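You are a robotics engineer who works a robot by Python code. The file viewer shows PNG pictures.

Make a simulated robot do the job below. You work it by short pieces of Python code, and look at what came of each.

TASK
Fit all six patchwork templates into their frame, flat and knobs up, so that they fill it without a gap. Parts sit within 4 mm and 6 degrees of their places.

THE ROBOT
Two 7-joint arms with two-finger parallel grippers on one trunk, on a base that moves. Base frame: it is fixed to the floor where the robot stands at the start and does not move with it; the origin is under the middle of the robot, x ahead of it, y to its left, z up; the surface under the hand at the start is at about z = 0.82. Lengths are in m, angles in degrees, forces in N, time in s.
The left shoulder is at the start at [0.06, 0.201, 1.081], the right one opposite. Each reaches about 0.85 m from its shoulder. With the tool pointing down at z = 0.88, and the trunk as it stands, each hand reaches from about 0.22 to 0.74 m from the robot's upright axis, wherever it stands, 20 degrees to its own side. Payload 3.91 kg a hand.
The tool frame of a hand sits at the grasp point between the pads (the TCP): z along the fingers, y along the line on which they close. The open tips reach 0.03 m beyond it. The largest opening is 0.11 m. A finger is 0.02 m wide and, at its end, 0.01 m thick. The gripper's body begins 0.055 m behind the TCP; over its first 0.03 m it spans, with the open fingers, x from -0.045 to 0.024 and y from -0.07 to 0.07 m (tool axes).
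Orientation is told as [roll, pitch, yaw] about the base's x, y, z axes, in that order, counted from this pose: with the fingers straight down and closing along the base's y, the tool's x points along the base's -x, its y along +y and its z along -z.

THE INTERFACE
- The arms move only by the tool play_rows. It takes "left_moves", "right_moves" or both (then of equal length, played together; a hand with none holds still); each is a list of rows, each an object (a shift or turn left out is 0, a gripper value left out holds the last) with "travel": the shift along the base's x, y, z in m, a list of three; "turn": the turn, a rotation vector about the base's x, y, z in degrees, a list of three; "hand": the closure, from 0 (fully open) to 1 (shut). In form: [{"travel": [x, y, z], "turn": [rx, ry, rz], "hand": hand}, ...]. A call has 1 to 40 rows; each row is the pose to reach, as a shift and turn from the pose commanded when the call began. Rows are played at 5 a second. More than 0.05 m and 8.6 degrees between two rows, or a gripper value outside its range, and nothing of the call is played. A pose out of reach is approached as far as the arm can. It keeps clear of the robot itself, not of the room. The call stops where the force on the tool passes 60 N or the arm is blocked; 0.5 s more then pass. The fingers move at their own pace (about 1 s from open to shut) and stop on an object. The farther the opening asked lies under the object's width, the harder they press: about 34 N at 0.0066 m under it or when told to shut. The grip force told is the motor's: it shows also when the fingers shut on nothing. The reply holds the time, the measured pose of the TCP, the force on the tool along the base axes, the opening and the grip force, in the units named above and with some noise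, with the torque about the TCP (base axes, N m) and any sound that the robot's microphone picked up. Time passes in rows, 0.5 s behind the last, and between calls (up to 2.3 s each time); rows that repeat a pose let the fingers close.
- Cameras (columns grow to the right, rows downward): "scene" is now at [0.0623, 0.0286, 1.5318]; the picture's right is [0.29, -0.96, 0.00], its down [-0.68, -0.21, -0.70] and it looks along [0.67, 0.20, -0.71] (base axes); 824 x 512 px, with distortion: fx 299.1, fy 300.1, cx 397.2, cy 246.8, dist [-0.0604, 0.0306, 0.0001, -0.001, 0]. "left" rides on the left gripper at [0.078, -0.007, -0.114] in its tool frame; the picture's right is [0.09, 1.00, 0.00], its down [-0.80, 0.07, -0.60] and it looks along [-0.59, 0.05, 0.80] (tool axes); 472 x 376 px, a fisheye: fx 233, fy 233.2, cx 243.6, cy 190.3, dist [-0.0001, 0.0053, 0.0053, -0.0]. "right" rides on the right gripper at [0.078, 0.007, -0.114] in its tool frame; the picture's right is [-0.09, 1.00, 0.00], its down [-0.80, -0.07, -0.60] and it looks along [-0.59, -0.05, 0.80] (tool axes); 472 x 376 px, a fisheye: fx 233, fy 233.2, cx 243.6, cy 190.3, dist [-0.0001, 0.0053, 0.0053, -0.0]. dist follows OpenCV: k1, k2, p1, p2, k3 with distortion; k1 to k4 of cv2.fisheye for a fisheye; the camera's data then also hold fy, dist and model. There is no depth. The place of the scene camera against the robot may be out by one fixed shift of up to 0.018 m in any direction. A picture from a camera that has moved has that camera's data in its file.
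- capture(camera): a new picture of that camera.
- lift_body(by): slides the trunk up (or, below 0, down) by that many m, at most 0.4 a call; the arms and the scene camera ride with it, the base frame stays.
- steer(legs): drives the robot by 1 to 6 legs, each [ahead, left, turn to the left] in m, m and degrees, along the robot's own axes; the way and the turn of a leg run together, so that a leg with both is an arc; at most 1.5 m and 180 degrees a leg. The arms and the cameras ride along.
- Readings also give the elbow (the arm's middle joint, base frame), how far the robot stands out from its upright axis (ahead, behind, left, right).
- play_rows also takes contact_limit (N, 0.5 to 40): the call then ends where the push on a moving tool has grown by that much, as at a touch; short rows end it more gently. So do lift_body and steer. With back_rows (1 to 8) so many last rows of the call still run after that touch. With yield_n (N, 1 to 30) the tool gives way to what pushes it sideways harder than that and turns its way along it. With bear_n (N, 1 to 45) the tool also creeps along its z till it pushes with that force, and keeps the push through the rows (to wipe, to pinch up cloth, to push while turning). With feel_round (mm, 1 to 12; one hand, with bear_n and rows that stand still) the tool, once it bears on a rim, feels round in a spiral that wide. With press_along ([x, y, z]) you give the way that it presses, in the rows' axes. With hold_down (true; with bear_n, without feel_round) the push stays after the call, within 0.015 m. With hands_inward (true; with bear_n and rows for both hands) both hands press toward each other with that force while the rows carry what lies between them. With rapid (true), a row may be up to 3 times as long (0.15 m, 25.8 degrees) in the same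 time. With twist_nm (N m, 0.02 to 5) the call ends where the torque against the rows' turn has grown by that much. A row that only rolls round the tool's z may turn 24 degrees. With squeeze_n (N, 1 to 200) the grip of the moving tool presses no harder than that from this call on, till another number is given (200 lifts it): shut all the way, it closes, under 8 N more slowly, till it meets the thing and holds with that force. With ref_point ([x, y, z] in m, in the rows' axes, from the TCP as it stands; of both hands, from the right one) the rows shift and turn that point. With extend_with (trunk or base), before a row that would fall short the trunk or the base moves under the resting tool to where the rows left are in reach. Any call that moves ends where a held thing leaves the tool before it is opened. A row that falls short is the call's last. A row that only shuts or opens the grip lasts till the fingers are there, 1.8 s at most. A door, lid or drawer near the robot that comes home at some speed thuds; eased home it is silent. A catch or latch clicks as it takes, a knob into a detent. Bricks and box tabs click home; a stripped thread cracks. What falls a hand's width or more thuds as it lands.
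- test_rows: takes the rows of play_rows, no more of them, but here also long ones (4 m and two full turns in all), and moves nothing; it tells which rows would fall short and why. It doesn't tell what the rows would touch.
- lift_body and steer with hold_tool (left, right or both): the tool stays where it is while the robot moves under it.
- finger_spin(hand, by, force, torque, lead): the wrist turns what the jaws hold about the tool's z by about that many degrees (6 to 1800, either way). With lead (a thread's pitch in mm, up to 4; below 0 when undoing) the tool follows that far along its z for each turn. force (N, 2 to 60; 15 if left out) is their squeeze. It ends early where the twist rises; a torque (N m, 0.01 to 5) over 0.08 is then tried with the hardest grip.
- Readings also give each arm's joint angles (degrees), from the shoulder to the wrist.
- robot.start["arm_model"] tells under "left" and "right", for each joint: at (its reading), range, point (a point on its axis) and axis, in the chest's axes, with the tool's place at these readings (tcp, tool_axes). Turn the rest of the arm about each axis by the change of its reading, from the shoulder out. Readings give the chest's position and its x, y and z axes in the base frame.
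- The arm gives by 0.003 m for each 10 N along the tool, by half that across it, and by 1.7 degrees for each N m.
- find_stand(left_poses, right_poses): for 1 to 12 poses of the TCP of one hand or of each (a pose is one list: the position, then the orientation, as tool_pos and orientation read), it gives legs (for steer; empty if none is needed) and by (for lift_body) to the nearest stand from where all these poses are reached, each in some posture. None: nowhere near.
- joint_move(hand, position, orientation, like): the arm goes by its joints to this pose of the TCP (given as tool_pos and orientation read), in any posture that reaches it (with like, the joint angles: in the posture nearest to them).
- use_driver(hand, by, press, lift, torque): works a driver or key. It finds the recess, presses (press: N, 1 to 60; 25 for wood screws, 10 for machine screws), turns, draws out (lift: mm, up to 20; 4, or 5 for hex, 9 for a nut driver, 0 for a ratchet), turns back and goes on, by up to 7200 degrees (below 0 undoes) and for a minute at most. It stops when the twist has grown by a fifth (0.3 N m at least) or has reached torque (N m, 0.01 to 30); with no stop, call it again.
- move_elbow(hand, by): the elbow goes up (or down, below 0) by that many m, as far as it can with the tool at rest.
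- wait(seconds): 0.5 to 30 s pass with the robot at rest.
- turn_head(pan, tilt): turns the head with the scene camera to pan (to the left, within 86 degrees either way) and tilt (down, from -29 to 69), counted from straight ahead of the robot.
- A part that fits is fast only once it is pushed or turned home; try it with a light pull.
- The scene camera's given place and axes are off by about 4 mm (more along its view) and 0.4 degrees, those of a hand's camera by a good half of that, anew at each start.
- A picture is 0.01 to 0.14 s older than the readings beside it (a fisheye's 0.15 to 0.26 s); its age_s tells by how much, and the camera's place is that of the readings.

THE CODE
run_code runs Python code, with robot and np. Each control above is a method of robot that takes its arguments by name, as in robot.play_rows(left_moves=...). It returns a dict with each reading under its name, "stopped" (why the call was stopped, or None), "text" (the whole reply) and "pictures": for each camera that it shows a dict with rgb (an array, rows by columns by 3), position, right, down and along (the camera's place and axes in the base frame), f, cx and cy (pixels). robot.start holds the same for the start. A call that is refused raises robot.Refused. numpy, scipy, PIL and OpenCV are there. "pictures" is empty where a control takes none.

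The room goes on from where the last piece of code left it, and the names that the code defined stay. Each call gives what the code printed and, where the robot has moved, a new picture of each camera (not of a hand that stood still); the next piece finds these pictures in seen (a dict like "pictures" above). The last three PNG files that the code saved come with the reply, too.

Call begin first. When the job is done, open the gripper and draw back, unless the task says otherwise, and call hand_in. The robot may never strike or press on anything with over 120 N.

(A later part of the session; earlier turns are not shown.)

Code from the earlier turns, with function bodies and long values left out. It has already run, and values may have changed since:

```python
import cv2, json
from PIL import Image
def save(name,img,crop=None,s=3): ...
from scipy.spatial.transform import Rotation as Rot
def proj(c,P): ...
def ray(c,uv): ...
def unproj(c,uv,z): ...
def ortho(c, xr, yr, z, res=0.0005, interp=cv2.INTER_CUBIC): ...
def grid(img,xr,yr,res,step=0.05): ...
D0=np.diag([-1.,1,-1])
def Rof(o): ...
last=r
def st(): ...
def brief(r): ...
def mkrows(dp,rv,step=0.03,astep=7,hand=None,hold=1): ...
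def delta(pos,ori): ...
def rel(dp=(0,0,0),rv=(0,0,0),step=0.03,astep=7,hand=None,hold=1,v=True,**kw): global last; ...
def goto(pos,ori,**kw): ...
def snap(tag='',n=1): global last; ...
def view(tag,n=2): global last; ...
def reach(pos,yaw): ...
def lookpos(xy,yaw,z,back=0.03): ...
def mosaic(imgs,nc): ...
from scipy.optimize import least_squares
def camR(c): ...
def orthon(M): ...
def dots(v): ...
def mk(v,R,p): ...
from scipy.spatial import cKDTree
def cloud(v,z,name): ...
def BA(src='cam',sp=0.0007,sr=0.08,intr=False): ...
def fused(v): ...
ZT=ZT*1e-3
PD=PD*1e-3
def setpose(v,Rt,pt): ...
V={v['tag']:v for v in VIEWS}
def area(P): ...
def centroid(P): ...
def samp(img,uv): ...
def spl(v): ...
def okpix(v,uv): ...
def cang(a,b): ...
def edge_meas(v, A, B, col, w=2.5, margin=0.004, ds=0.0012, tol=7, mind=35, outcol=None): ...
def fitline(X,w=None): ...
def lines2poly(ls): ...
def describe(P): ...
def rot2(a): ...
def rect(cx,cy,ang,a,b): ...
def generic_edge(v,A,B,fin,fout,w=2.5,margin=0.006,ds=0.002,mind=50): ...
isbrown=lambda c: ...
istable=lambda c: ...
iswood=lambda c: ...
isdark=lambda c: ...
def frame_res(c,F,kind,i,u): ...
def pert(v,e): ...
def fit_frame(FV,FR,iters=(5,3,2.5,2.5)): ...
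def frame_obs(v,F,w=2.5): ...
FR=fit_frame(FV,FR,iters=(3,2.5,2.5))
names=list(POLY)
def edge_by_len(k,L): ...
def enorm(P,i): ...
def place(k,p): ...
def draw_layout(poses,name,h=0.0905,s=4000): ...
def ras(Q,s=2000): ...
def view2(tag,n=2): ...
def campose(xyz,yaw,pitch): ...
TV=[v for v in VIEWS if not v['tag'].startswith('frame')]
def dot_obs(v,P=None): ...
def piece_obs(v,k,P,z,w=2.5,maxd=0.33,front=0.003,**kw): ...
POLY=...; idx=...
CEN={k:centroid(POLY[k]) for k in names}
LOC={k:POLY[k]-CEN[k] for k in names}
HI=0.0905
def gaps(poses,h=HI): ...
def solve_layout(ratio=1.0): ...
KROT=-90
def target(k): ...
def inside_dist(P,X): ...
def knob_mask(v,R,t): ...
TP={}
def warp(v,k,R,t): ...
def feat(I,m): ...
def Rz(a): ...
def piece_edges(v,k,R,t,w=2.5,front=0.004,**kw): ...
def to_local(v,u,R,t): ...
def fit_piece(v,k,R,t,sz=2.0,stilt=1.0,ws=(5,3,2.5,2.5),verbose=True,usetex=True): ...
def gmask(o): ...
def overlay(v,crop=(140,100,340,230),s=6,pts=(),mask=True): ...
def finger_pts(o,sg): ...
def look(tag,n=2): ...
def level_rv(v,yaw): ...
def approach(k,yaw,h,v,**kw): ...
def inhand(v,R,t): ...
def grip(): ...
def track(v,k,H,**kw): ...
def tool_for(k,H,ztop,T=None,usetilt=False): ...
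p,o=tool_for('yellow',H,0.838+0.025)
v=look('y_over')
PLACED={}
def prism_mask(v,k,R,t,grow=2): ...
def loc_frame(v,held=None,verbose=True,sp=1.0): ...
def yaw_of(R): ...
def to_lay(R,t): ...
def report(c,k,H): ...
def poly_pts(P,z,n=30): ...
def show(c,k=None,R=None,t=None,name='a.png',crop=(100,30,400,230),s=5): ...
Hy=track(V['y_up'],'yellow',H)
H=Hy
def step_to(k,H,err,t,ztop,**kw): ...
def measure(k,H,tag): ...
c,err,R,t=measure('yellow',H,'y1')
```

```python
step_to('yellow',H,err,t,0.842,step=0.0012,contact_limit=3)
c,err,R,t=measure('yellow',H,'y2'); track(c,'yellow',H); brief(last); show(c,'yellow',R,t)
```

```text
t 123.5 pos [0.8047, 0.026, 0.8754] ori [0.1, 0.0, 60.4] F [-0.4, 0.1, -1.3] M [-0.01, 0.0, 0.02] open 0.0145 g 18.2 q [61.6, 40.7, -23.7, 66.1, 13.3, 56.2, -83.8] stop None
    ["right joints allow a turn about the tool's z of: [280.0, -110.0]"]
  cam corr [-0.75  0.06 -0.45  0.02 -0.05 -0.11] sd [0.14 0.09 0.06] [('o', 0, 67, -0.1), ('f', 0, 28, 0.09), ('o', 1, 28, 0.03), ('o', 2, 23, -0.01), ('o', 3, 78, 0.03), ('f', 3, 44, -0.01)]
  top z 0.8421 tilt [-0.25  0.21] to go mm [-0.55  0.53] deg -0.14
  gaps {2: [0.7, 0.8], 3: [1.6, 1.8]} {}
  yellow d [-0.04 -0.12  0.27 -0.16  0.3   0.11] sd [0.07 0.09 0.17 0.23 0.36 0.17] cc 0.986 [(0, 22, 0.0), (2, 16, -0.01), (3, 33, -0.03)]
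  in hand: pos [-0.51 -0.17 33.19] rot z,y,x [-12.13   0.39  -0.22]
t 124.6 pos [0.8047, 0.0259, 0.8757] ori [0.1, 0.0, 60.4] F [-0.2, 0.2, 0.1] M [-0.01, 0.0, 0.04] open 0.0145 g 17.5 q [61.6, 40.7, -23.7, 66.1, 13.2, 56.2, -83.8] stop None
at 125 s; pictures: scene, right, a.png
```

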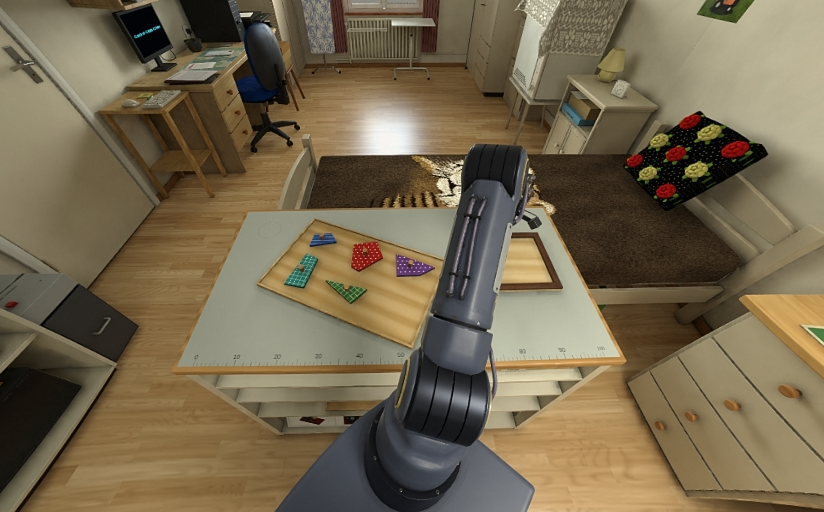

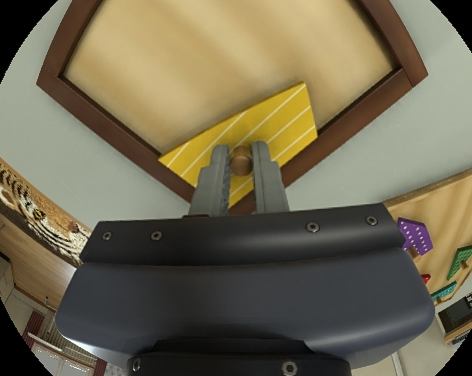

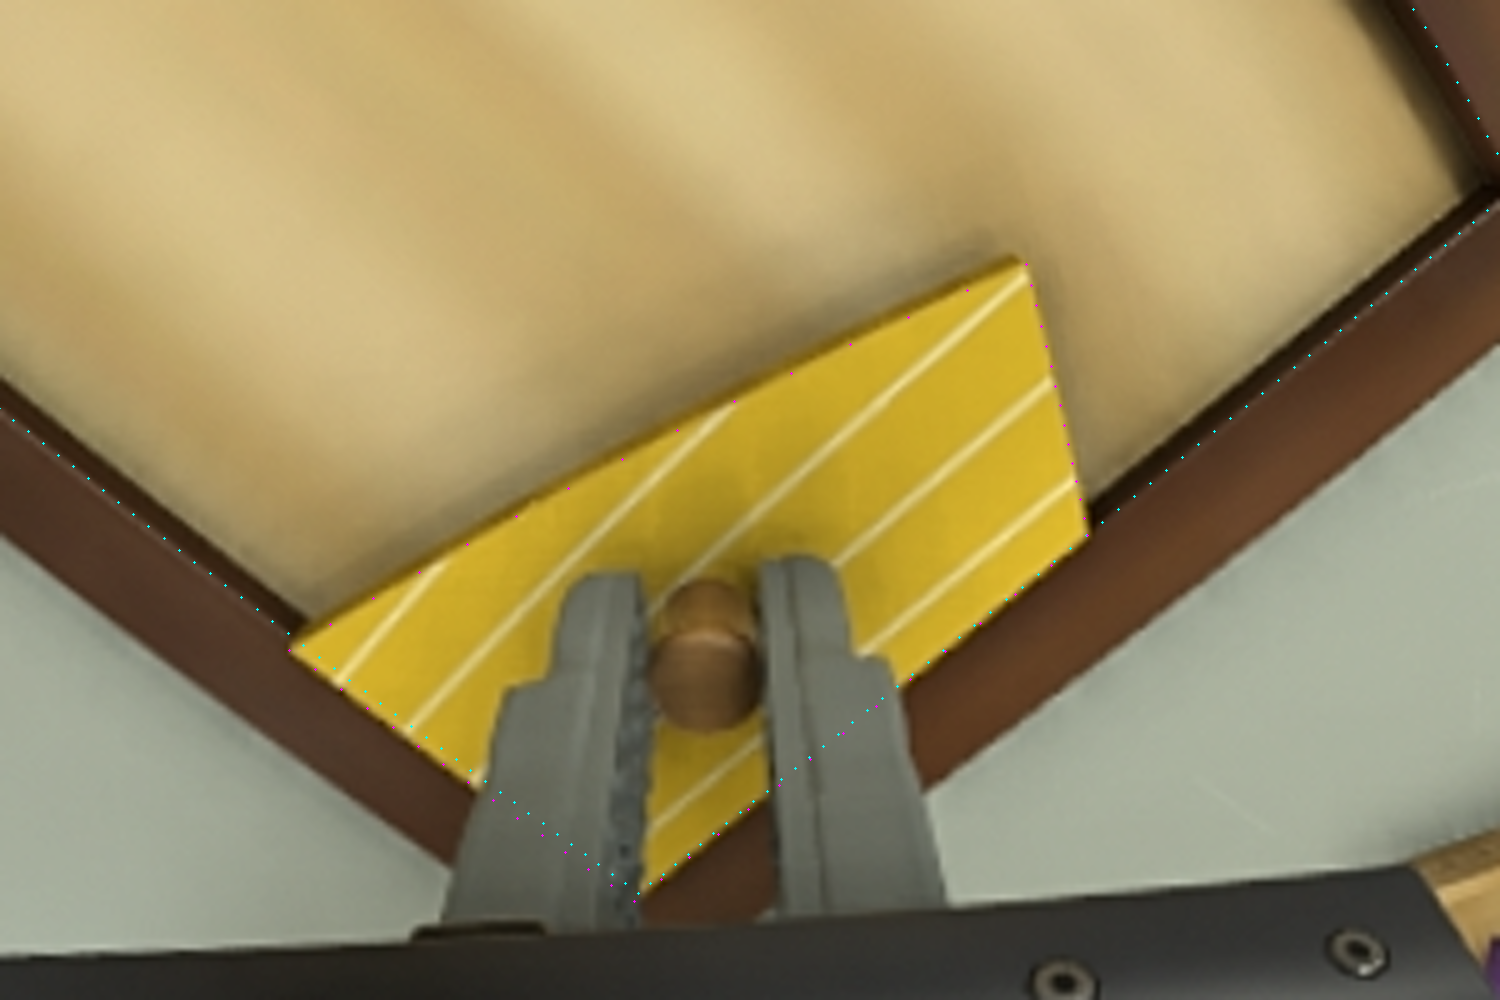

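```python
step_to('yellow',H,err*[0.8,0.8,0.5],t,0.8395,step=0.001,contact_limit=3)
c,err,R,t=measure('yellow',H,'y3'); brief(last)
step_to('yellow',H,err*[0.5,0.5,0],t,0.8365,step=0.0005,contact_limit=2.5)
c,err,R,t=measure('yellow',H,'y4'); track(c,'yellow',H); brief(last); show(c,'yellow',R,t)
```

```text
t 125.5 pos [0.8031, 0.0273, 0.8733] ori [0.0, 0.0, 60.4] F [-0.1, -0.5, -0.5] M [0.0, -0.01, -0.01] open 0.0145 g 18.7 q [61.5, 40.8, -23.6, 66.6, 13.3, 55.6, -83.8] stop None
    ["right joints allow a turn about the tool's z of: [280.0, -110.0]"]
  cam corr [-0.14 -0.33 -0.33 -0.02 -0.05 -0.16] sd [0.14 0.09 0.06] [('o', 0, 66, -0.1), ('f', 0, 25, 0.09), ('o', 1, 28, 0.05), ('o', 2, 20, -0.06), ('o', 3, 78, 0.04), ('f', 3, 35, -0.0)]
  top z 0.8394 tilt [-0.25  0.23] to go mm [ 0.66 -0.12] deg -0.09
  gaps {2: [1.8, 1.9], 3: [0.8, 0.9]} {}
t 126.5 pos [0.803, 0.0273, 0.8734] ori [0.1, 0.0, 60.4] F [0.1, 0.0, 0.3] M [0.01, 0.04, -0.03] open 0.0145 g 17.6 q [61.5, 40.8, -23.7, 66.6, 13.3, 55.7, -83.8] stop None
t 127.8 pos [0.8031, 0.0265, 0.8723] ori [0.1, 0.0, 60.4] F [-0.1, -0.4, 0.1] M [-0.02, -0.01, -0.02] open 0.0145 g 17.8 q [61.6, 40.9, -23.6, 66.6, 13.3, 55.6, -83.8] stop stopped in row 4 (right hand): the force on the tool changed by as much as was asked; the commanded pose now lies on the row's line, as far along as the tool got
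    ["right joints allow a turn about the tool's z of: [280.0, -110.0]", "stopped in row 4 (right hand): the force on the tool changed by as much as was asked; the commanded pose now lies on the row's line, as far along as the tool got"]
  cam corr [-0.2  -0.09  0.48  0.02 -0.03 -0.11] sd [0.12 0.09 0.06] [('o', 0, 66, -0.09), ('f', 0, 24, 0.1), ('o', 1, 27, 0.04), ('o', 2, 20, -0.05), ('o', 3, 78, 0.04), ('f', 3, 40, -0.01)]
  top z 0.8387 tilt [-0.27  0.44] to go mm [ 0.12 -0.5 ] deg -0.02
  gaps {2: [1.3, 1.2], 3: [0.5, 0.6]} {}
  yellow d [-0.01 -0.15  0.18 -0.4   0.31  0.02] sd [0.07 0.09 0.17 0.23 0.37 0.17] cc 0.985 [(0, 23, 0.01), (2, 16, -0.01), (3, 34, -0.02)]
  in hand: pos [-0.5  -0.2  33.28] rot z,y,x [-12.21   0.6   -0.33]
t 128.8 pos [0.8034, 0.027, 0.8714] ori [0.0, 0.3, 60.2] F [0.2, -3.4, 1.2] M [-0.05, -0.06, 0.03] open 0.0145 g 17.9 q [61.3, 40.9, -23.8, 66.6, 13.1, 55.6, -83.4] stop None
at 129 s; pictures: scene, right, a.png
```

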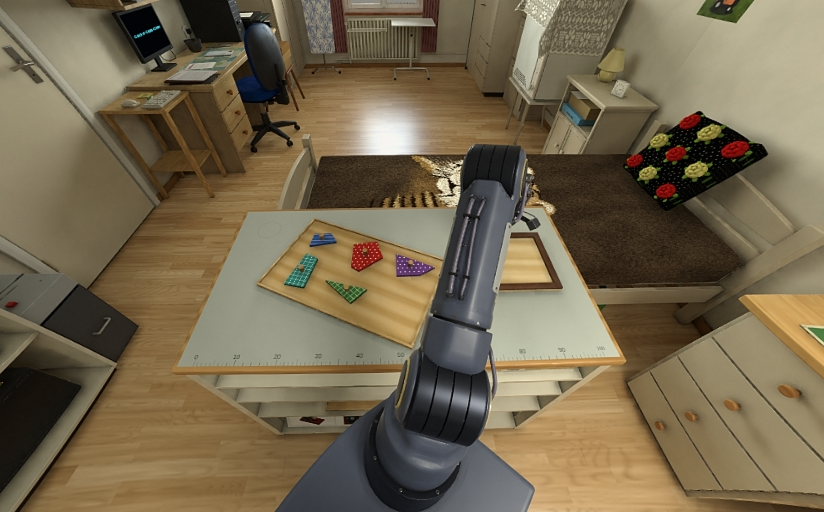

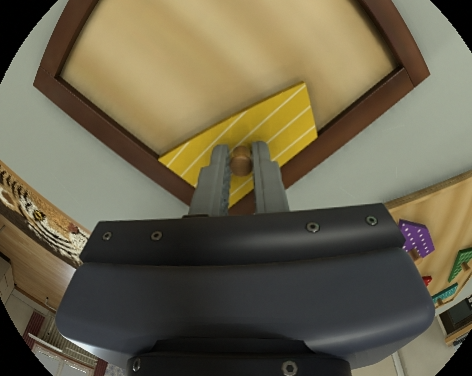

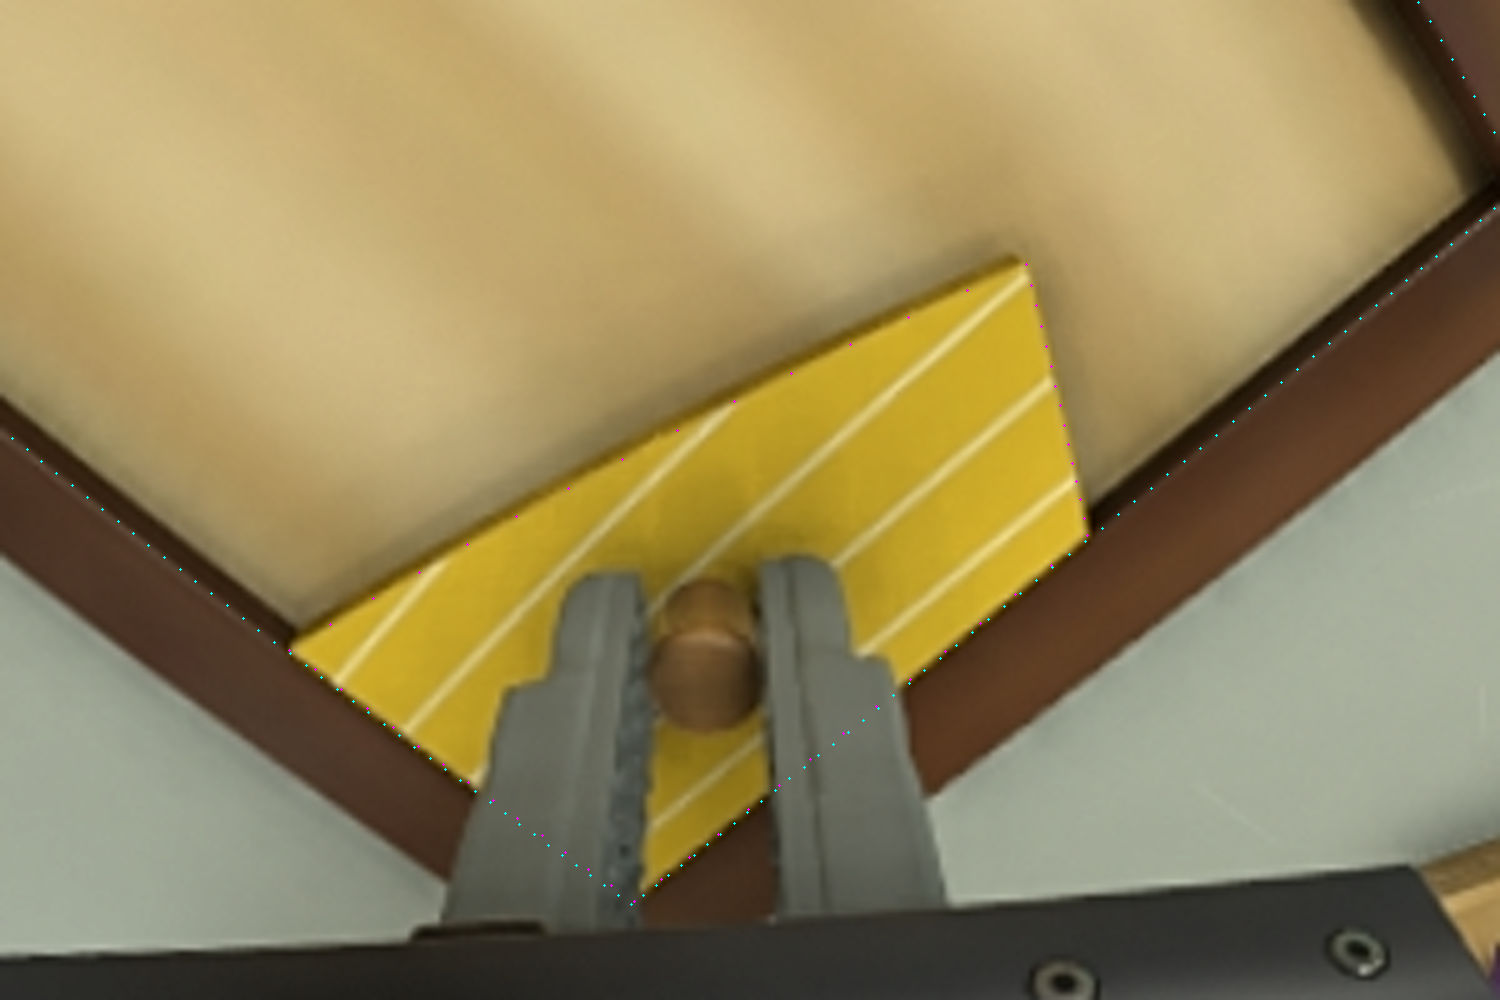

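```python
rel([0.0001,-0.0006,0],hold=2)
c,err,R,t=measure('yellow',H,'y5'); brief(last)
rel([0,0,-0.0025],step=0.0004,contact_limit=2.5)
c,err,R,t=measure('yellow',H,'y6'); track(c,'yellow',H); brief(last); show(c,'yellow',R,t)
```

```text
t 129.5 pos [0.8034, 0.0269, 0.8714] ori [0.1, 0.2, 60.2] F [0.1, -0.9, -0.2] M [-0.02, 0.0, -0.01] open 0.0145 g 17.5 q [61.4, 41.0, -23.7, 66.4, 13.1, 55.7, -83.5] stop None
    ["right joints allow a turn about the tool's z of: [280.0, -110.0]"]
  cam corr [-0.4   0.17  0.28  0.01 -0.04 -0.1 ] sd [0.13 0.09 0.06] [('o', 0, 66, -0.13), ('f', 0, 26, 0.08), ('o', 1, 27, 0.05), ('o', 2, 20, -0.04), ('o', 3, 78, 0.03), ('f', 3, 44, -0.01)]
  top z 0.8387 tilt [-0.2  0.4] to go mm [ 0.   -0.52] deg 0.00
  gaps {2: [1.2, 1.1], 3: [0.6, 0.6]} {}
t 130.5 pos [0.8034, 0.0269, 0.8714] ori [0.1, 0.2, 60.2] F [-0.3, -1.4, 0.2] M [-0.03, 0.0, -0.03] open 0.0145 g 17.9 q [61.4, 41.0, -23.7, 66.4, 13.2, 55.8, -83.5] stop None
t 131.5 pos [0.8035, 0.0269, 0.8713] ori [0.1, 0.2, 60.2] F [-0.5, -1.2, 0.6] M [-0.03, 0.0, 0.04] open 0.0145 g 18.6 q [61.5, 41.0, -23.7, 66.4, 13.2, 55.8, -83.5] stop stopped in row 2 (right hand): the force on the tool changed by as much as was asked; the commanded pose now lies on the row's line, as far along as the tool got
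    ["right joints allow a turn about the tool's z of: [280.0, -110.0]", "stopped in row 2 (right hand): the force on the tool changed by as much as was asked; the commanded pose now lies on the row's line, as far along as the tool got"]
  cam corr [-0.39  0.17  0.26  0.01 -0.03 -0.08] sd [0.12 0.09 0.06] [('o', 0, 66, -0.09), ('f', 0, 27, 0.09), ('o', 1, 27, 0.01), ('o', 2, 20, -0.06), ('o', 3, 78, 0.04), ('f', 3, 47, -0.01)]
  top z 0.8386 tilt [-0.19  0.38] to go mm [-0.04 -0.49] deg -0.02
  gaps {2: [1.1, 1.1], 3: [0.6, 0.6]} {}
  yellow d [ 0.01 -0.13  0.21 -0.27  0.22 -0.04] sd [0.07 0.09 0.17 0.23 0.37 0.18] cc 0.985 [(0, 23, -0.0), (2, 16, 0.01), (3, 34, -0.03)]
  in hand: pos [-0.53 -0.21 33.24] rot z,y,x [-12.28   0.44  -0.35]
t 132.5 pos [0.8035, 0.0269, 0.8713] ori [0.1, 0.2, 60.2] F [0.5, -0.2, 0.5] M [0.0, -0.02, 0.0] open 0.0145 g 17.5 q [61.5, 41.0, -23.7, 66.3, 13.2, 55.8, -83.5] stop None
at 133 s; pictures: scene, a.png
```

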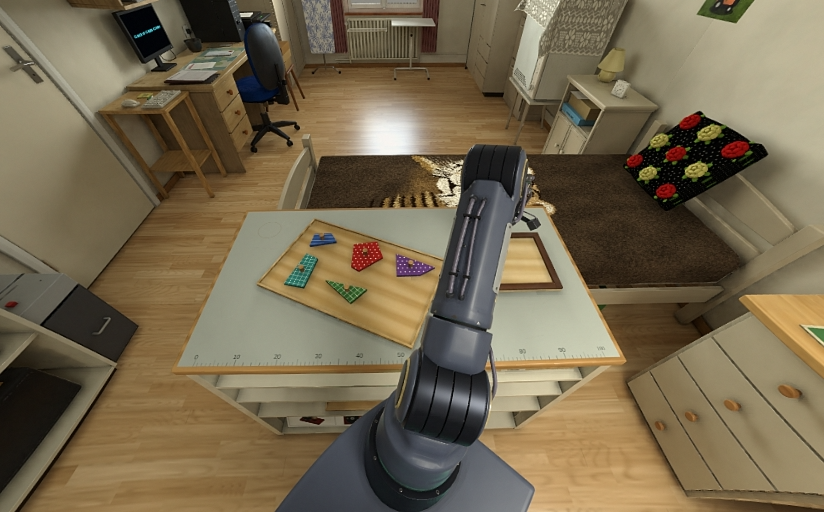

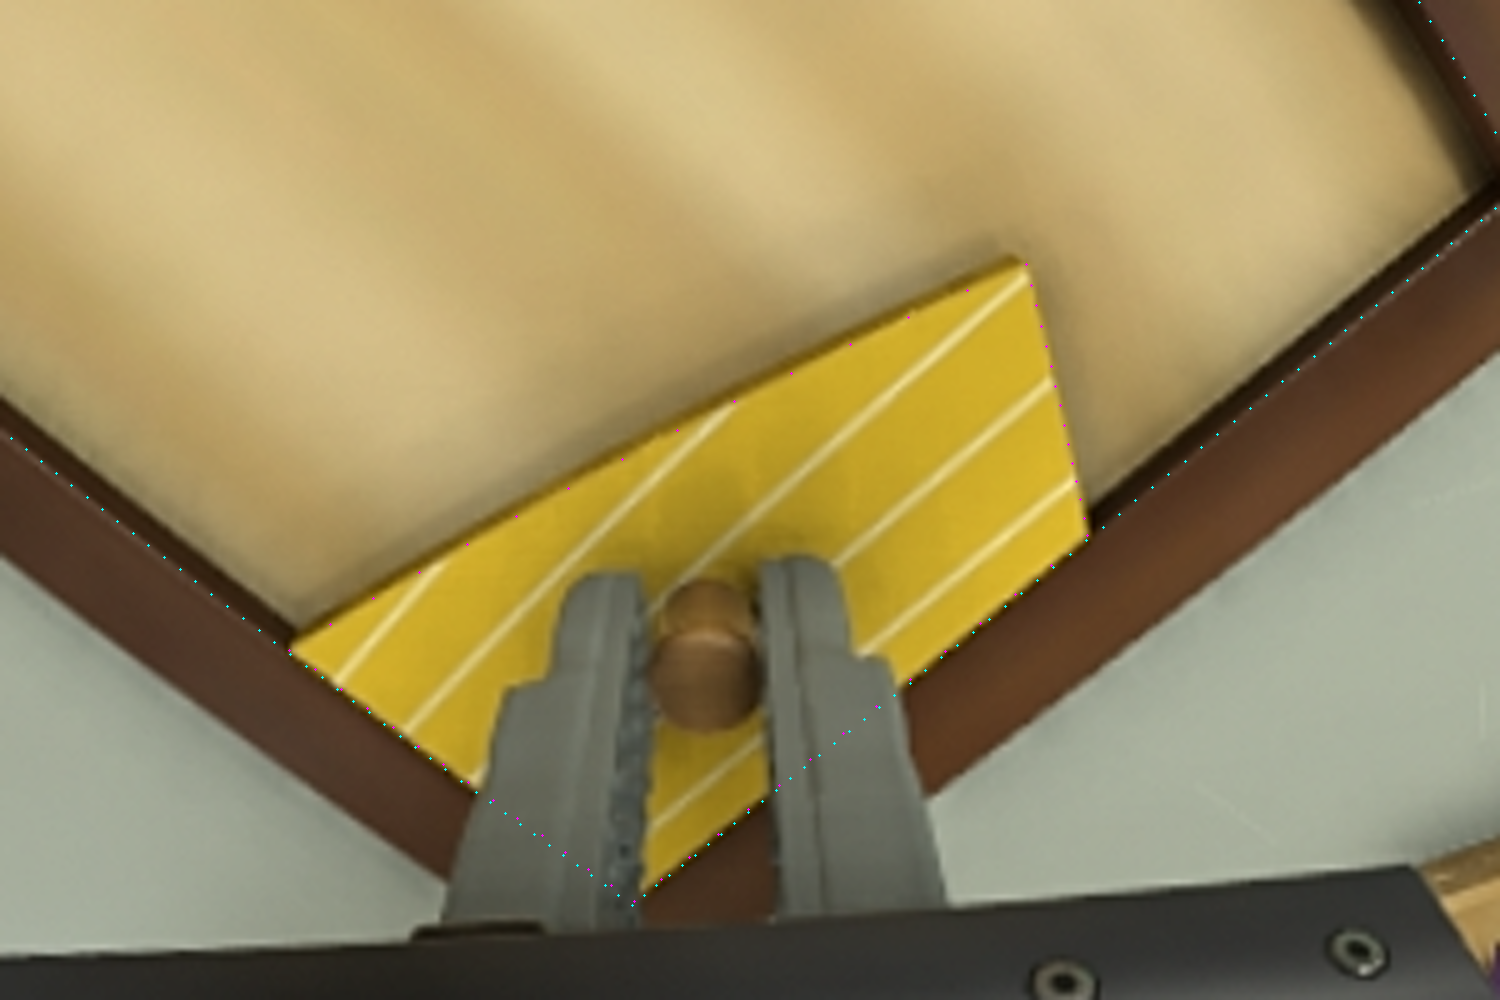

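```python
rel([0,0,-0.002],step=0.0004,contact_limit=4)
c,err,R,t=measure('yellow',H,'y7'); brief(last)
```

```text
t 133.9 pos [0.8035, 0.0269, 0.8713] ori [0.1, 0.2, 60.2] F [-0.2, -0.8, 2.6] M [0.0, 0.0, 0.02] open 0.0145 g 18.1 q [61.5, 41.1, -23.7, 66.3, 13.2, 55.8, -83.5] stop None
    ["right joints allow a turn about the tool's z of: [280.0, -110.0]"]
  cam corr [-0.41  0.17  0.24  0.02 -0.04 -0.08] sd [0.13 0.09 0.06] [('o', 0, 66, -0.09), ('f', 0, 23, 0.09), ('o', 1, 27, 0.01), ('o', 2, 20, -0.04), ('o', 3, 78, 0.02), ('f', 3, 36, 0.0)]
  top z 0.8386 tilt [-0.2   0.37] to go mm [-0.06 -0.5 ] deg -0.02
  gaps {2: [1.1, 1.1], 3: [0.6, 0.6]} {}
t 134.9 pos [0.8035, 0.0269, 0.8713] ori [0.1, 0.2, 60.2] F [0.1, -0.6, 2.5] M [0.01, 0.03, 0.02] open 0.0145 g 18.1 q [61.5, 41.0, -23.7, 66.3, 13.2, 55.8, -83.5] stop None
at 135 s; pictures: scene
```

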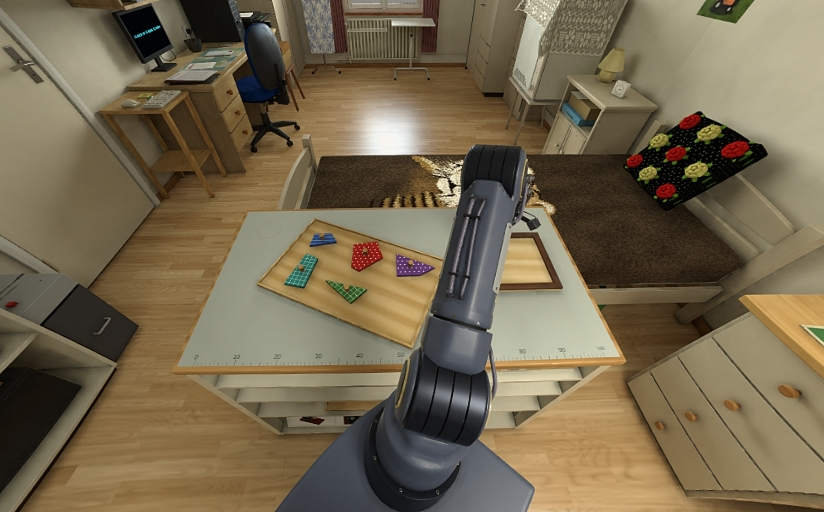

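```python
def release():
    rel(hand=0.80,hold=4,v=False); rel(hand=0.66,hold=2,v=False)
    rel([0,0,0.025],step=0.006,hold=0,v=False); rel([0,0,0.03],step=0.015)
def check_placed(k,R,t,tag):
    PLACED[k]=(R,t)
    v=look(tag); c=loc_frame(v)
    R,t=fit_piece(c,k,Rz(yaw_of(R)),np.r_[t[:2],0.8386],sz=1.0,stilt=0.5)
    print('  z %.4f'%t[2],'tilt',np.degrees(R[:2,2]).round(2))
    R,t=fit_piece(c,k,Rz(yaw_of(R)),np.r_[t[:2],0.8386],sz=0.2,stilt=0.05)
    PLACED[k]=(R,t); T=target(k)
    print('  off target mm',((t[:2]-T[:2])*1000).round(2),'deg %.2f'%((yaw_of(R)-T[2]+180)%360-180))
    gw,gp=gaps({j:to_lay(*PLACED[j]) for j in PLACED})
    print('  gaps',{a[1]:b.round(1).tolist() for a,b in gw.items() if a[0]==k},{a:b.round(1).tolist() for a,b in gp.items() if k in a})
    return c
rel([0,0,0.0015],hold=1)
release()
c=check_placed('yellow',R,t,'y_done'); show(c,'yellow',*PLACED['yellow'])
```

```text
t 135.4 pos [0.8035, 0.0269, 0.8713] ori [0.1, 0.2, 60.2] F [0.3, -1.2, 2.0] M [-0.01, -0.06, -0.01] open 0.0145 g 18.2 q [61.5, 41.0, -23.7, 66.4, 13.1, 55.8, -83.5] stop None
    ["right joints allow a turn about the tool's z of: [280.0, -110.0]"]
t 140.6 pos [0.8038, 0.026, 0.9269] ori [0.3, 0.1, 60.2] F [-0.4, -0.6, -0.1] M [-0.02, -0.04, -0.01] open 0.0378 g 0.0 q [60.1, 35.7, -24.6, 65.4, 11.2, 62.0, -82.4] stop None
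    ["right joints allow a turn about the tool's z of: [280.0, -100.0]"]
  cam corr [-0.51  0.21  0.2  -0.04 -0.15 -0.07] sd [0.21 0.14 0.08] [('o', 0, 88, -0.07), ('f', 0, 30, 0.02), ('o', 1, 31, 0.05), ('o', 2, 35, -0.05), ('o', 3, 80, 0.02), ('f', 3, 48, -0.03)]
  yellow d [-0.06 -0.18  0.55 -0.41 -0.46 -0.17] sd [0.07 0.09 0.21 0.2  0.34 0.11] cc 0.980 [(0, 22, 0.01), (2, 18, 0.06), (3, 60, -0.06)]
  z 0.8391 tilt [-0.46  0.41]
  yellow d [ 0.09 -0.06  0.64 -0.03 -0.02  0.13] sd [0.06 0.07 0.16 0.06 0.05 0.06] cc 0.979 [(0, 22, 0.09), (2, 18, 0.11), (3, 60, -0.14)]
  off target mm [0.09 0.27] deg -0.01
  gaps {2: [1.1, 1.1], 3: [0.8, 0.9]} {}
at 142 s; pictures: scene, right, a.png
```

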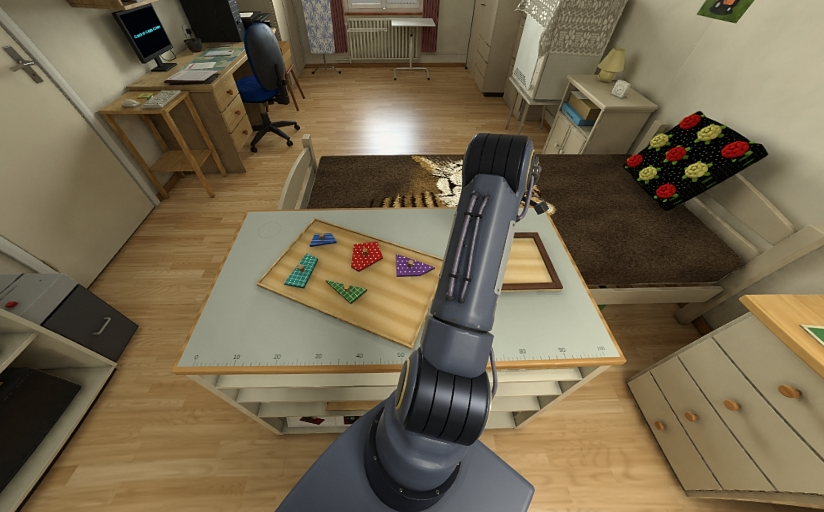

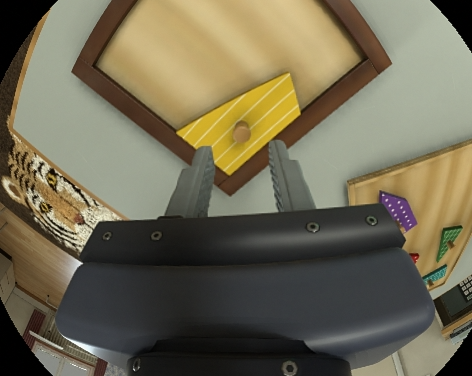

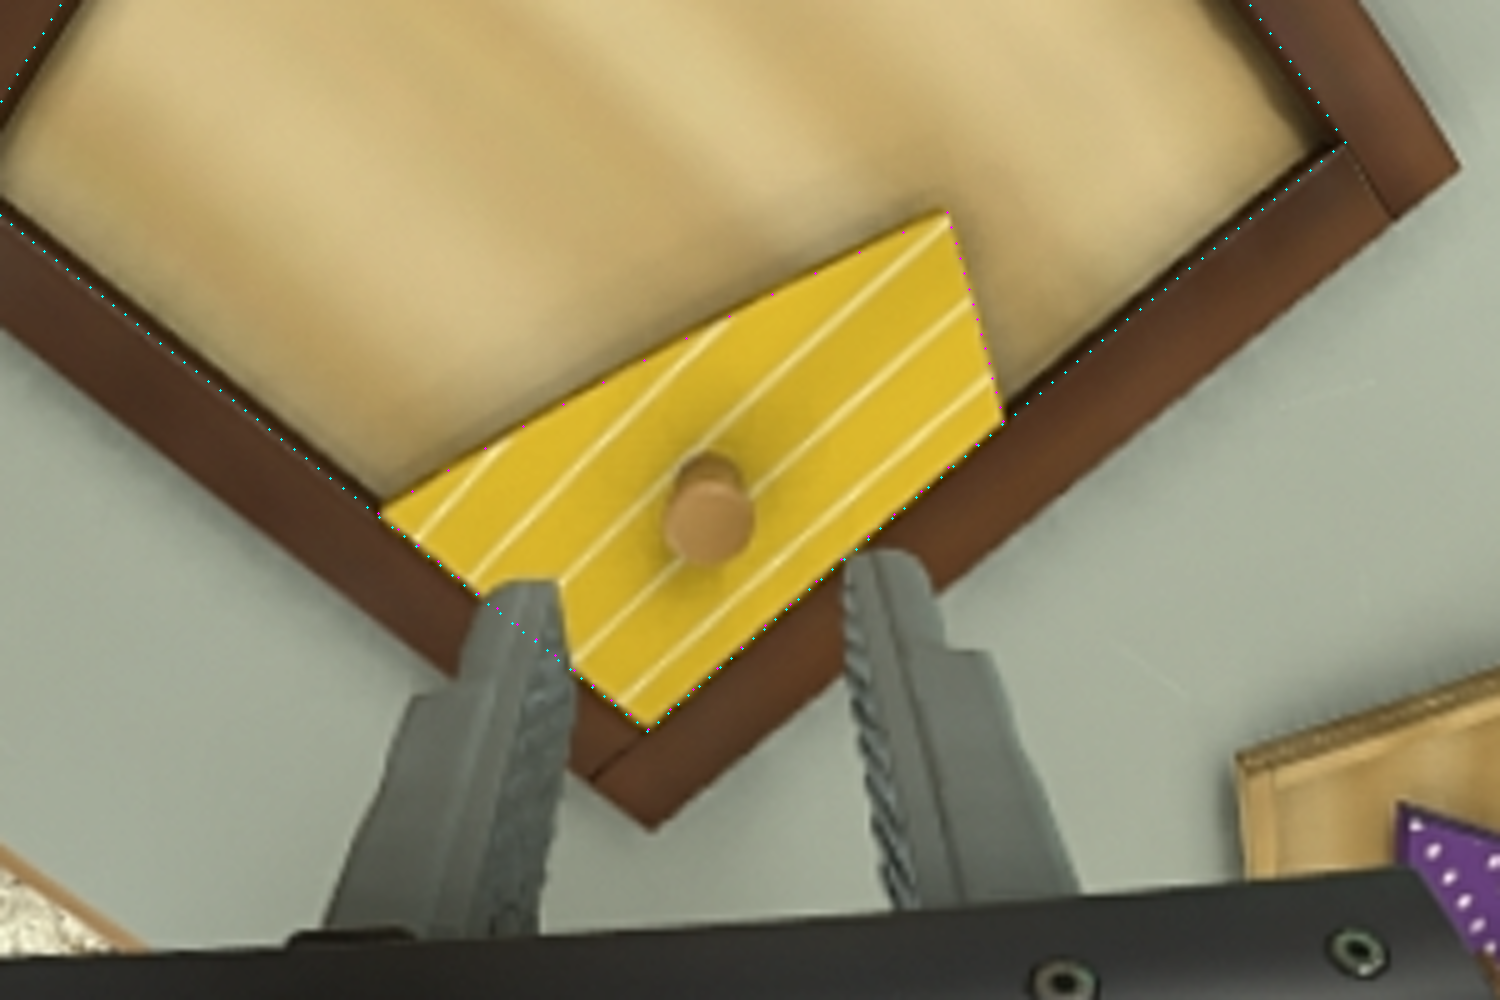

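```python
def prepick(k,yaw):
    goto(np.r_[CEN[k],0.93],yaw,step=0.03,astep=8,hand=0.62,v=False)
    goto(np.r_[CEN[k],0.90],yaw,step=0.01)
    v=look(k+'_pre'); approach(k,yaw,0.056,v,step=0.006,v_=None) if False else None
    R,t=fit_piece(v,k,np.eye(3),np.r_[CEN[k],ZT],stilt=0.1)
    assert np.linalg.norm((t-v['pt'])[:2])<0.006
    rel(t+[0,0,0.042]-v['pt'],level_rv(v,yaw),step=0.005,contact_limit=5,v=False)
    v=look(k+'_pre2'); R,t=fit_piece(v,k,np.eye(3),np.r_[CEN[k],ZT],stilt=0.1)
    rel(t+[0,0,0.034]-v['pt'],level_rv(v,yaw)*0.5,step=0.003,contact_limit=5)
    v=look(k+'_pre3'); R,t=fit_piece(v,k,np.eye(3),np.r_[CEN[k],ZT],stilt=0.1)
    return v,inhand(v,R,t)
v,H=prepick('purple',101)
```

```text
t 145.8 pos [0.6974, 0.2682, 0.8984] ori [-0.4, -0.2, 101.1] F [0.3, -0.3, 0.1] M [-0.01, 0.01, -0.06] open 0.0414 g 0.1 q [31.0, 26.9, -17.8, 98.1, -8.7, 41.4, -81.8] stop None
    ["right joints allow a turn about the tool's z of: [310.0, -110.0]"]
  purple d [ 0.48 -0.12  0.43 -0.87 -0.   -0.1 ] sd [0.04 0.09 0.24 0.24 0.1  0.08] cc 0.989 [(0, 21, 0.07), (2, 61, 0.05), (3, 37, -0.07)]
  purple d [-0.91 -0.34  0.62 -0.81 -0.04 -0.02] sd [0.05 0.1  0.23 0.22 0.11 0.08] cc 0.988 [(0, 13, 0.12), (2, 50, 0.04), (3, 39, -0.06)]
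t 150.5 pos [0.6956, 0.2685, 0.8689] ori [0.3, -0.1, 100.9] F [-0.4, -0.1, -0.5] M [-0.03, -0.05, 0.02] open 0.0414 g 0.0 q [32.8, 30.8, -17.1, 97.9, -7.9, 38.0, -82.4] stop None
    ["right joints allow a turn about the tool's z of: [310.0, -120.0]"]
  purple d [-0.89  0.31  0.36 -0.77 -0.01 -0.07] sd [0.05 0.1  0.21 0.21 0.1  0.09] cc 0.982 [(0, 9, 0.07), (2, 48, 0.04), (3, 38, -0.08)]
  in hand: pos [ 1.00e-02 -1.00e-02  3.45e+01] rot z,y,x [-1.0102e+02  8.7000e-01 -5.0000e-02]
at 152 s; pictures: scene, right
```

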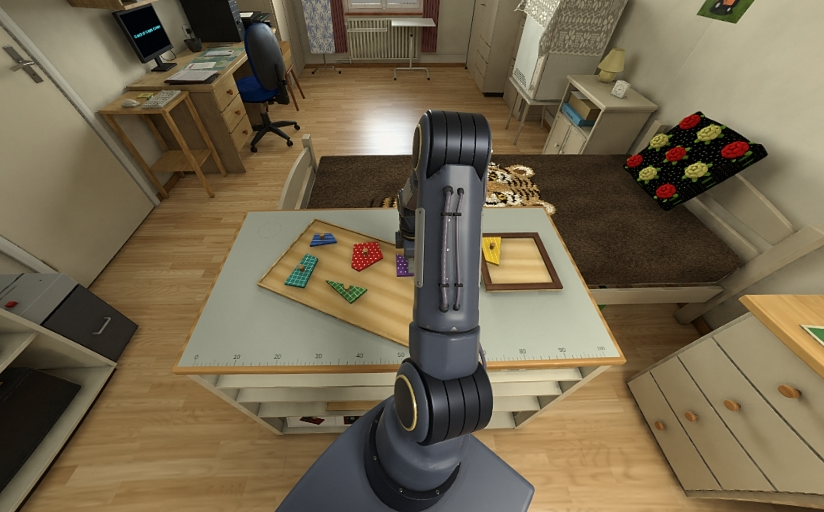

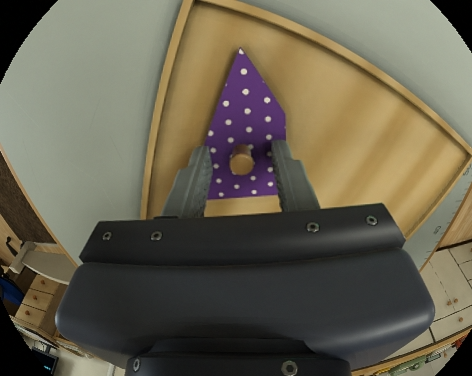

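```python
def dots_fit(v,k,R,t,stilt=10):
    d=[x for x in dots(v) if x[0]==k]; uv=np.array([x[1:] for x in d])
    uv=uv[okpix(v,uv)]
    L=PD-CEN[k]; dd,j=cKDTree(L).query(to_local(v,uv,R,t)); m=dd<0.0015
    X=np.c_[L[j[m]],np.zeros(m.sum())]; uv=uv[m]
    def res(x): return np.r_[((proj(v,X@(Rot.from_rotvec(x[3:],degrees=True).as_matrix()@R).T+t+x[:3]*1e-3)-uv)/0.06).ravel(),x[3:5]/stilt]
    s=least_squares(res,np.zeros(6)); print(len(X),s.x.round(2),np.sqrt(np.diag(np.linalg.inv(s.jac.T@s.jac))).round(2),'rms',(s.fun[:-2].std()*0.06).round(3))
for tag in ['purple_top','purple','purple_pre','purple_pre2','purple_pre3']:
    print(tag); dots_fit(V[tag],'purple',np.eye(3),np.r_[CEN['purple'],ZT]); fit_piece(V[tag],'purple',np.eye(3),np.r_[CEN['purple'],ZT],stilt=5)
```

```text
purple_top
21 [-0.04  0.04 -0.09 -0.11 -0.23  0.  ] [0.01 0.02 0.08 0.17 0.33 0.02] rms 0.047
  purple d [ 0.03 -0.04  0.22 -0.15 -0.31  0.01] sd [0.04 0.06 0.15 0.33 0.48 0.05] cc 0.999 [(0, 46, 0.04), (1, 37, -0.01), (2, 86, 0.05), (3, 52, -0.03)]
purple
22 [ 0.01  0.03 -0.06  0.06 -0.16 -0.02] [0.02 0.01 0.1  0.15 0.23 0.03] rms 0.028
  purple d [-0.05 -0.05  0.02 -0.33 -0.32 -0.12] sd [0.05 0.06 0.22 0.37 0.52 0.08] cc 0.995 [(1, 36, 0.06), (2, 82, -0.01), (3, 56, -0.03)]
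purple_pre
16 [ 0.39  0.24 -0.03 -0.24 -0.51 -0.11] [0.01 0.05 0.12 0.13 0.16 0.02] rms 0.049
  purple d [ 0.51 -0.16  0.88 -1.45 -0.16 -0.11] sd [0.04 0.09 0.25 0.23 0.31 0.08] cc 0.991 [(0, 21, 0.02), (2, 60, 0.01), (3, 37, -0.03)]
purple_pre2
14 [-0.98  0.05  0.16 -0.06 -0.31 -0.05] [0.01 0.04 0.1  0.11 0.13 0.02] rms 0.045
  purple d [-0.86 -0.44  1.19 -1.38 -0.52 -0.09] sd [0.05 0.1  0.24 0.21 0.27 0.09] cc 0.990 [(0, 13, 0.05), (2, 51, 0.0), (3, 39, -0.01)]
purple_pre3
14 [-0.99  0.69 -0.04  0.08 -0.16 -0.09] [0.01 0.04 0.1  0.1  0.12 0.02] rms 0.057
  purple d [-0.85  0.26  0.74 -1.24 -0.19 -0.1 ] sd [0.05 0.1  0.22 0.2  0.27 0.09] cc 0.983 [(0, 9, 0.01), (2, 48, 0.01), (3, 37, -0.04)]
at 152 s; pictures: none, as the robot has not moved
```

```python
def refine_by_dots(v):
    jj,uv=dot_obs(v); m=okpix(v,uv); jj=jj[m];uv=uv[m]
    X=np.c_[PD[jj],np.full(len(jj),ZT)]
    s=least_squares(lambda e:np.r_[((proj(pert(v,e),X)-uv)/0.06).ravel(),e/np.array([1,1,1,.06,.06,.06])],np.zeros(6))
    return pert(v,s.x),len(jj)
rows=[]
for v in TV+[V[t] for t in ['purple_pre','purple_pre2','purple_pre3']]:
    if len(dot_obs(v)[0])<12: continue
    c,n=refine_by_dots(v)
    for k in ['red','purple']:
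        for _,i,u in piece_obs(c,k,POLY[k],ZT,maxd=0.26):
            X=unproj(c,u,ZT)[:,:2]; nn=enorm(POLY[k],i)
            tn=((X.mean(0)-c['position'][:2])@nn)/(c['position'][2]-ZT)
            rows.append((k,i,round(tn,2),round(np.median((X-POLY[k][i])@nn)*1000,2),len(u),v['tag']))
for k in ['red','purple']:
    for i in range(len(POLY[k])):
        print(k,i,sorted([(float(r[2]),float(r[3])) for r in rows if r[:2]==(k,i) and r[4]>10]))
Image.fromarray(overlay(V['purple_pre3'],(190,40,300,215),8,mask=False)).save('a.png')
```

```text
red 0 [(0.02, 0.11), (0.04, 0.1), (0.07, 0.17), (0.28, -0.12), (0.29, -0.01), (0.29, -0.0), (0.41, -0.13), (0.52, -0.19), (0.6, -0.2)]
red 1 [(0.02, 0.09), (0.08, 0.14), (0.1, 0.1), (0.19, 0.06), (0.26, -0.01), (0.32, -0.12), (0.36, -0.12), (0.57, -0.22)]
red 2 [(0.01, 0.19), (0.05, 0.17), (0.08, 0.1), (0.23, 0.01), (0.31, -0.03), (0.32, 0.02), (0.33, -0.04), (0.56, -0.19), (0.6, -0.18)]
red 3 [(0.04, 0.16), (0.08, 0.22), (0.23, 0.02), (0.24, 0.06), (0.34, -0.03), (0.44, -0.07), (0.49, -0.12), (0.57, -0.18)]
red 4 [(-0.01, 0.09), (0.03, -0.01), (0.08, 0.01), (0.15, 0.11), (0.2, 0.06), (0.35, -0.07), (0.39, -0.11), (0.46, -0.17)]
purple 0 [(0.13, 0.15), (0.14, 0.02), (0.15, 0.23), (0.16, 0.08), (0.17, 0.02), (0.4, -0.06), (0.68, -0.29)]
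purple 1 [(0.01, 0.2), (0.21, 0.05)]
purple 2 [(0.0, 0.19), (0.0, 0.21), (0.01, 0.2), (0.12, 0.15), (0.3, -0.06), (0.34, 0.04)]
purple 3 [(0.14, -0.13), (0.2, -0.05), (0.66, -0.51), (0.75, -0.53), (0.79, -0.61)]
at 152 s; pictures: a.png
```

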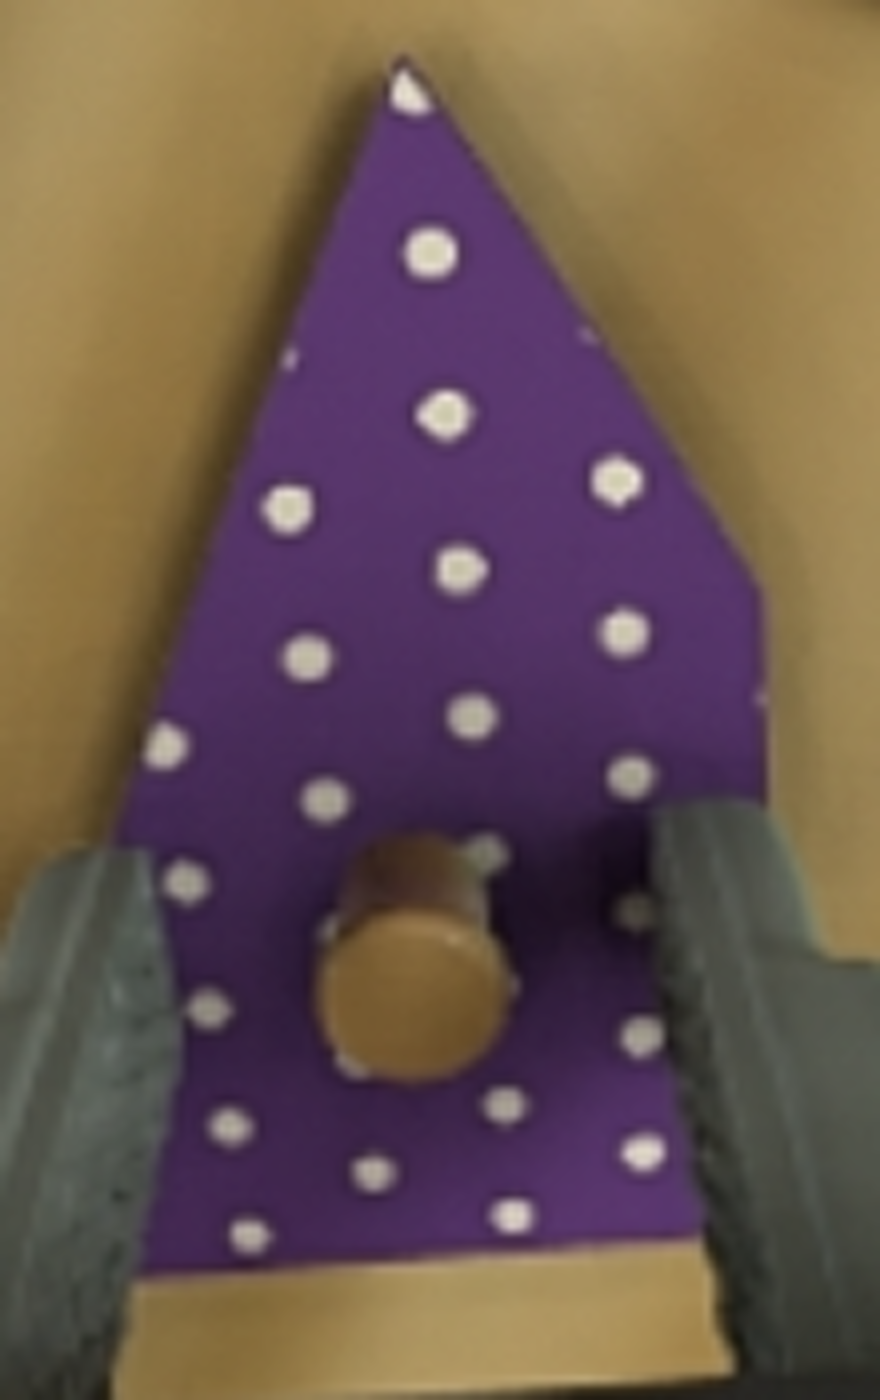

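```python
BV=0.00065
TV2=list(TV)
for t_ in ['purple_pre','purple_pre2','purple_pre3']:
    c,n=refine_by_dots(V[t_]); c['dob']=dot_obs(c); c['skip']='yellow'; TV2.append(c)
ZE=ZT-BV
for it in range(2):
    OB=[sum([piece_obs(v,k,POLY[k],ZE) for k in names if k!=v.get('skip')],[]) for v in TV2]
    n=sum(2*len(POLY[k]) for k in names)
    def res(x,ret=False):
        PP={k:POLY[k]+x[idx[k]:idx[k]+2*len(POLY[k])].reshape(-1,2)*1e-3 for k in names}; out=[];cs=[]
        for j,v in enumerate(TV2):
            e=x[n+6*j:n+6*j+6]; c=pert(v,e); cs.append(c)
            jj,uv=v['dob']
            if len(jj): out.append(((proj(c,np.c_[PD[jj],np.full(len(jj),ZT)])-uv)/0.1).ravel())
            for k,i,u in OB[j]:
                X=unproj(c,u,ZE); dist=np.linalg.norm(X.mean(0)-c['position'])
                out.append((X[:,:2]-PP[k][i])@enorm(PP[k],i)/(0.00012*(dist/0.2)**2)*np.sqrt(8/max(len(u),8)))
            out.append(e/np.array([.4,.4,.5,.05,.05,.05]))
        if ret: return PP,cs
        return np.concatenate(out)
    s=least_squares(res,np.zeros(n+6*len(TV2)),loss='soft_l1',max_nfev=12)
    POLY,cs=res(s.x,True)
    for v,c in zip(TV2,cs): setpose(v,c['Rt'],c['pt'])
for k in names: print(k,describe(POLY[k]),((centroid(POLY[k])-CEN[k])*1000).round(2))
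LOC={k:POLY[k]-CEN[k] for k in names}
for k in names:
    v=V[k+'_top']; t=np.r_[CEN[k],ZT]; TP[k]['I'],_=warp(v,k,np.eye(3),t)
_pe=piece_edges
def piece_edges(v,k,R,t,w=2.5,**kw): return _pe(v,k,R,t-R[:,2]*BV,w,**kw)
_tl=to_local
def to_local_pat(v,u,R,t): return _tl(v,u,R,t)
def to_local(v,u,R,t): return _tl(v,u,R,t-R[:,2]*BV)
LAY=solve_layout(1.0)
for k,tag in [('purple','purple_pre3'),('yellow','y_pre3'),('yellow','yellow'),('red','red-20'),('teal','teal'),('blue','blue'),('green','green')]:
    fit_piece(V[tag],k,np.eye(3),np.r_[CEN[k],ZT],stilt=3)
```

```text
green len [ 59.6 123.9 108.7] ang [90.  61.3 28.7] area 3237 [-0.1   0.18]
yellow len [ 40.5 118.   71.   94.9] ang [116.3  80.8  73.   89.9] area 5726 [-0.07 -0.09]
purple len [ 67.5  54.  127.9  82.8] ang [ 89.9 151.1  55.2  63.7] area 5632 [ 0.04 -0.18]
red len [28.8 86.2 67.7 74.5 87.3] ang [124.7 109.  109.3  97.6  99.3] area 7743 [ 0.05 -0.03]
teal len [ 61.  107.1  43.5 121.7] ang [ 80.7  90.1 107.2  82. ] area 5884 [-0.04  0.18]
blue len [85.9 42.8 55.3 53.1] ang [ 70.7  71.  119.2  99.1] area 3188 [0.11 0.17]
gap 1.0419666522245485 rms 0.1310714095498219
  purple d [-0.93  0.58  0.14 -0.11 -0.11 -0.2 ] sd [0.05 0.07 0.2  0.2  0.26 0.07] cc 0.992 [(0, 9, -0.01), (1, 36, 0.03), (2, 49, -0.01), (3, 36, -0.02)]
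  yellow d [-0.15 -0.26 -0.29 -0.17 -0.16 -0.19] sd [0.08 0.09 0.18 0.23 0.19 0.1 ] cc 0.983 [(0, 18, 0.01), (2, 13, 0.01), (3, 46, -0.0)]
  yellow d [ 0.01  0.09 -0.15 -0.52 -0.08 -0.06] sd [0.09 0.1  0.23 0.46 0.45 0.11] cc 0.986 [(0, 13, 0.01), (2, 43, 0.01), (3, 71, 0.01)]
  red d [ 0.02 -0.01 -0.01 -0.07  0.15 -0.02] sd [0.06 0.04 0.15 0.13 0.16 0.06] cc 0.997 [(1, 56, -0.0), (2, 38, 0.02), (3, 48, 0.01), (4, 43, -0.0)]
  teal d [-0.04  0.05  0.03 -0.27  0.17 -0.02] sd [0.04 0.04 0.19 0.52 0.24 0.05] cc 0.978 [(0, 36, -0.0), (1, 66, 0.02), (2, 12, 0.02), (3, 56, -0.01)]
  blue d [-0.04 -0.09  0.09  0.56  0.09  0.09] sd [0.09 0.12 0.4  0.84 0.65 0.2 ] cc 0.974 [(1, 24, 0.03), (2, 40, 0.03), (3, 29, 0.01)]
  green d [-0.04  0.09  0.27 -0.43  0.79 -0.16] sd [0.1  0.08 0.44 0.52 0.95 0.15] cc 0.995 [(0, 33, -0.01), (1, 47, 0.01)]
at 152 s; pictures: none, as the robot has not moved
```

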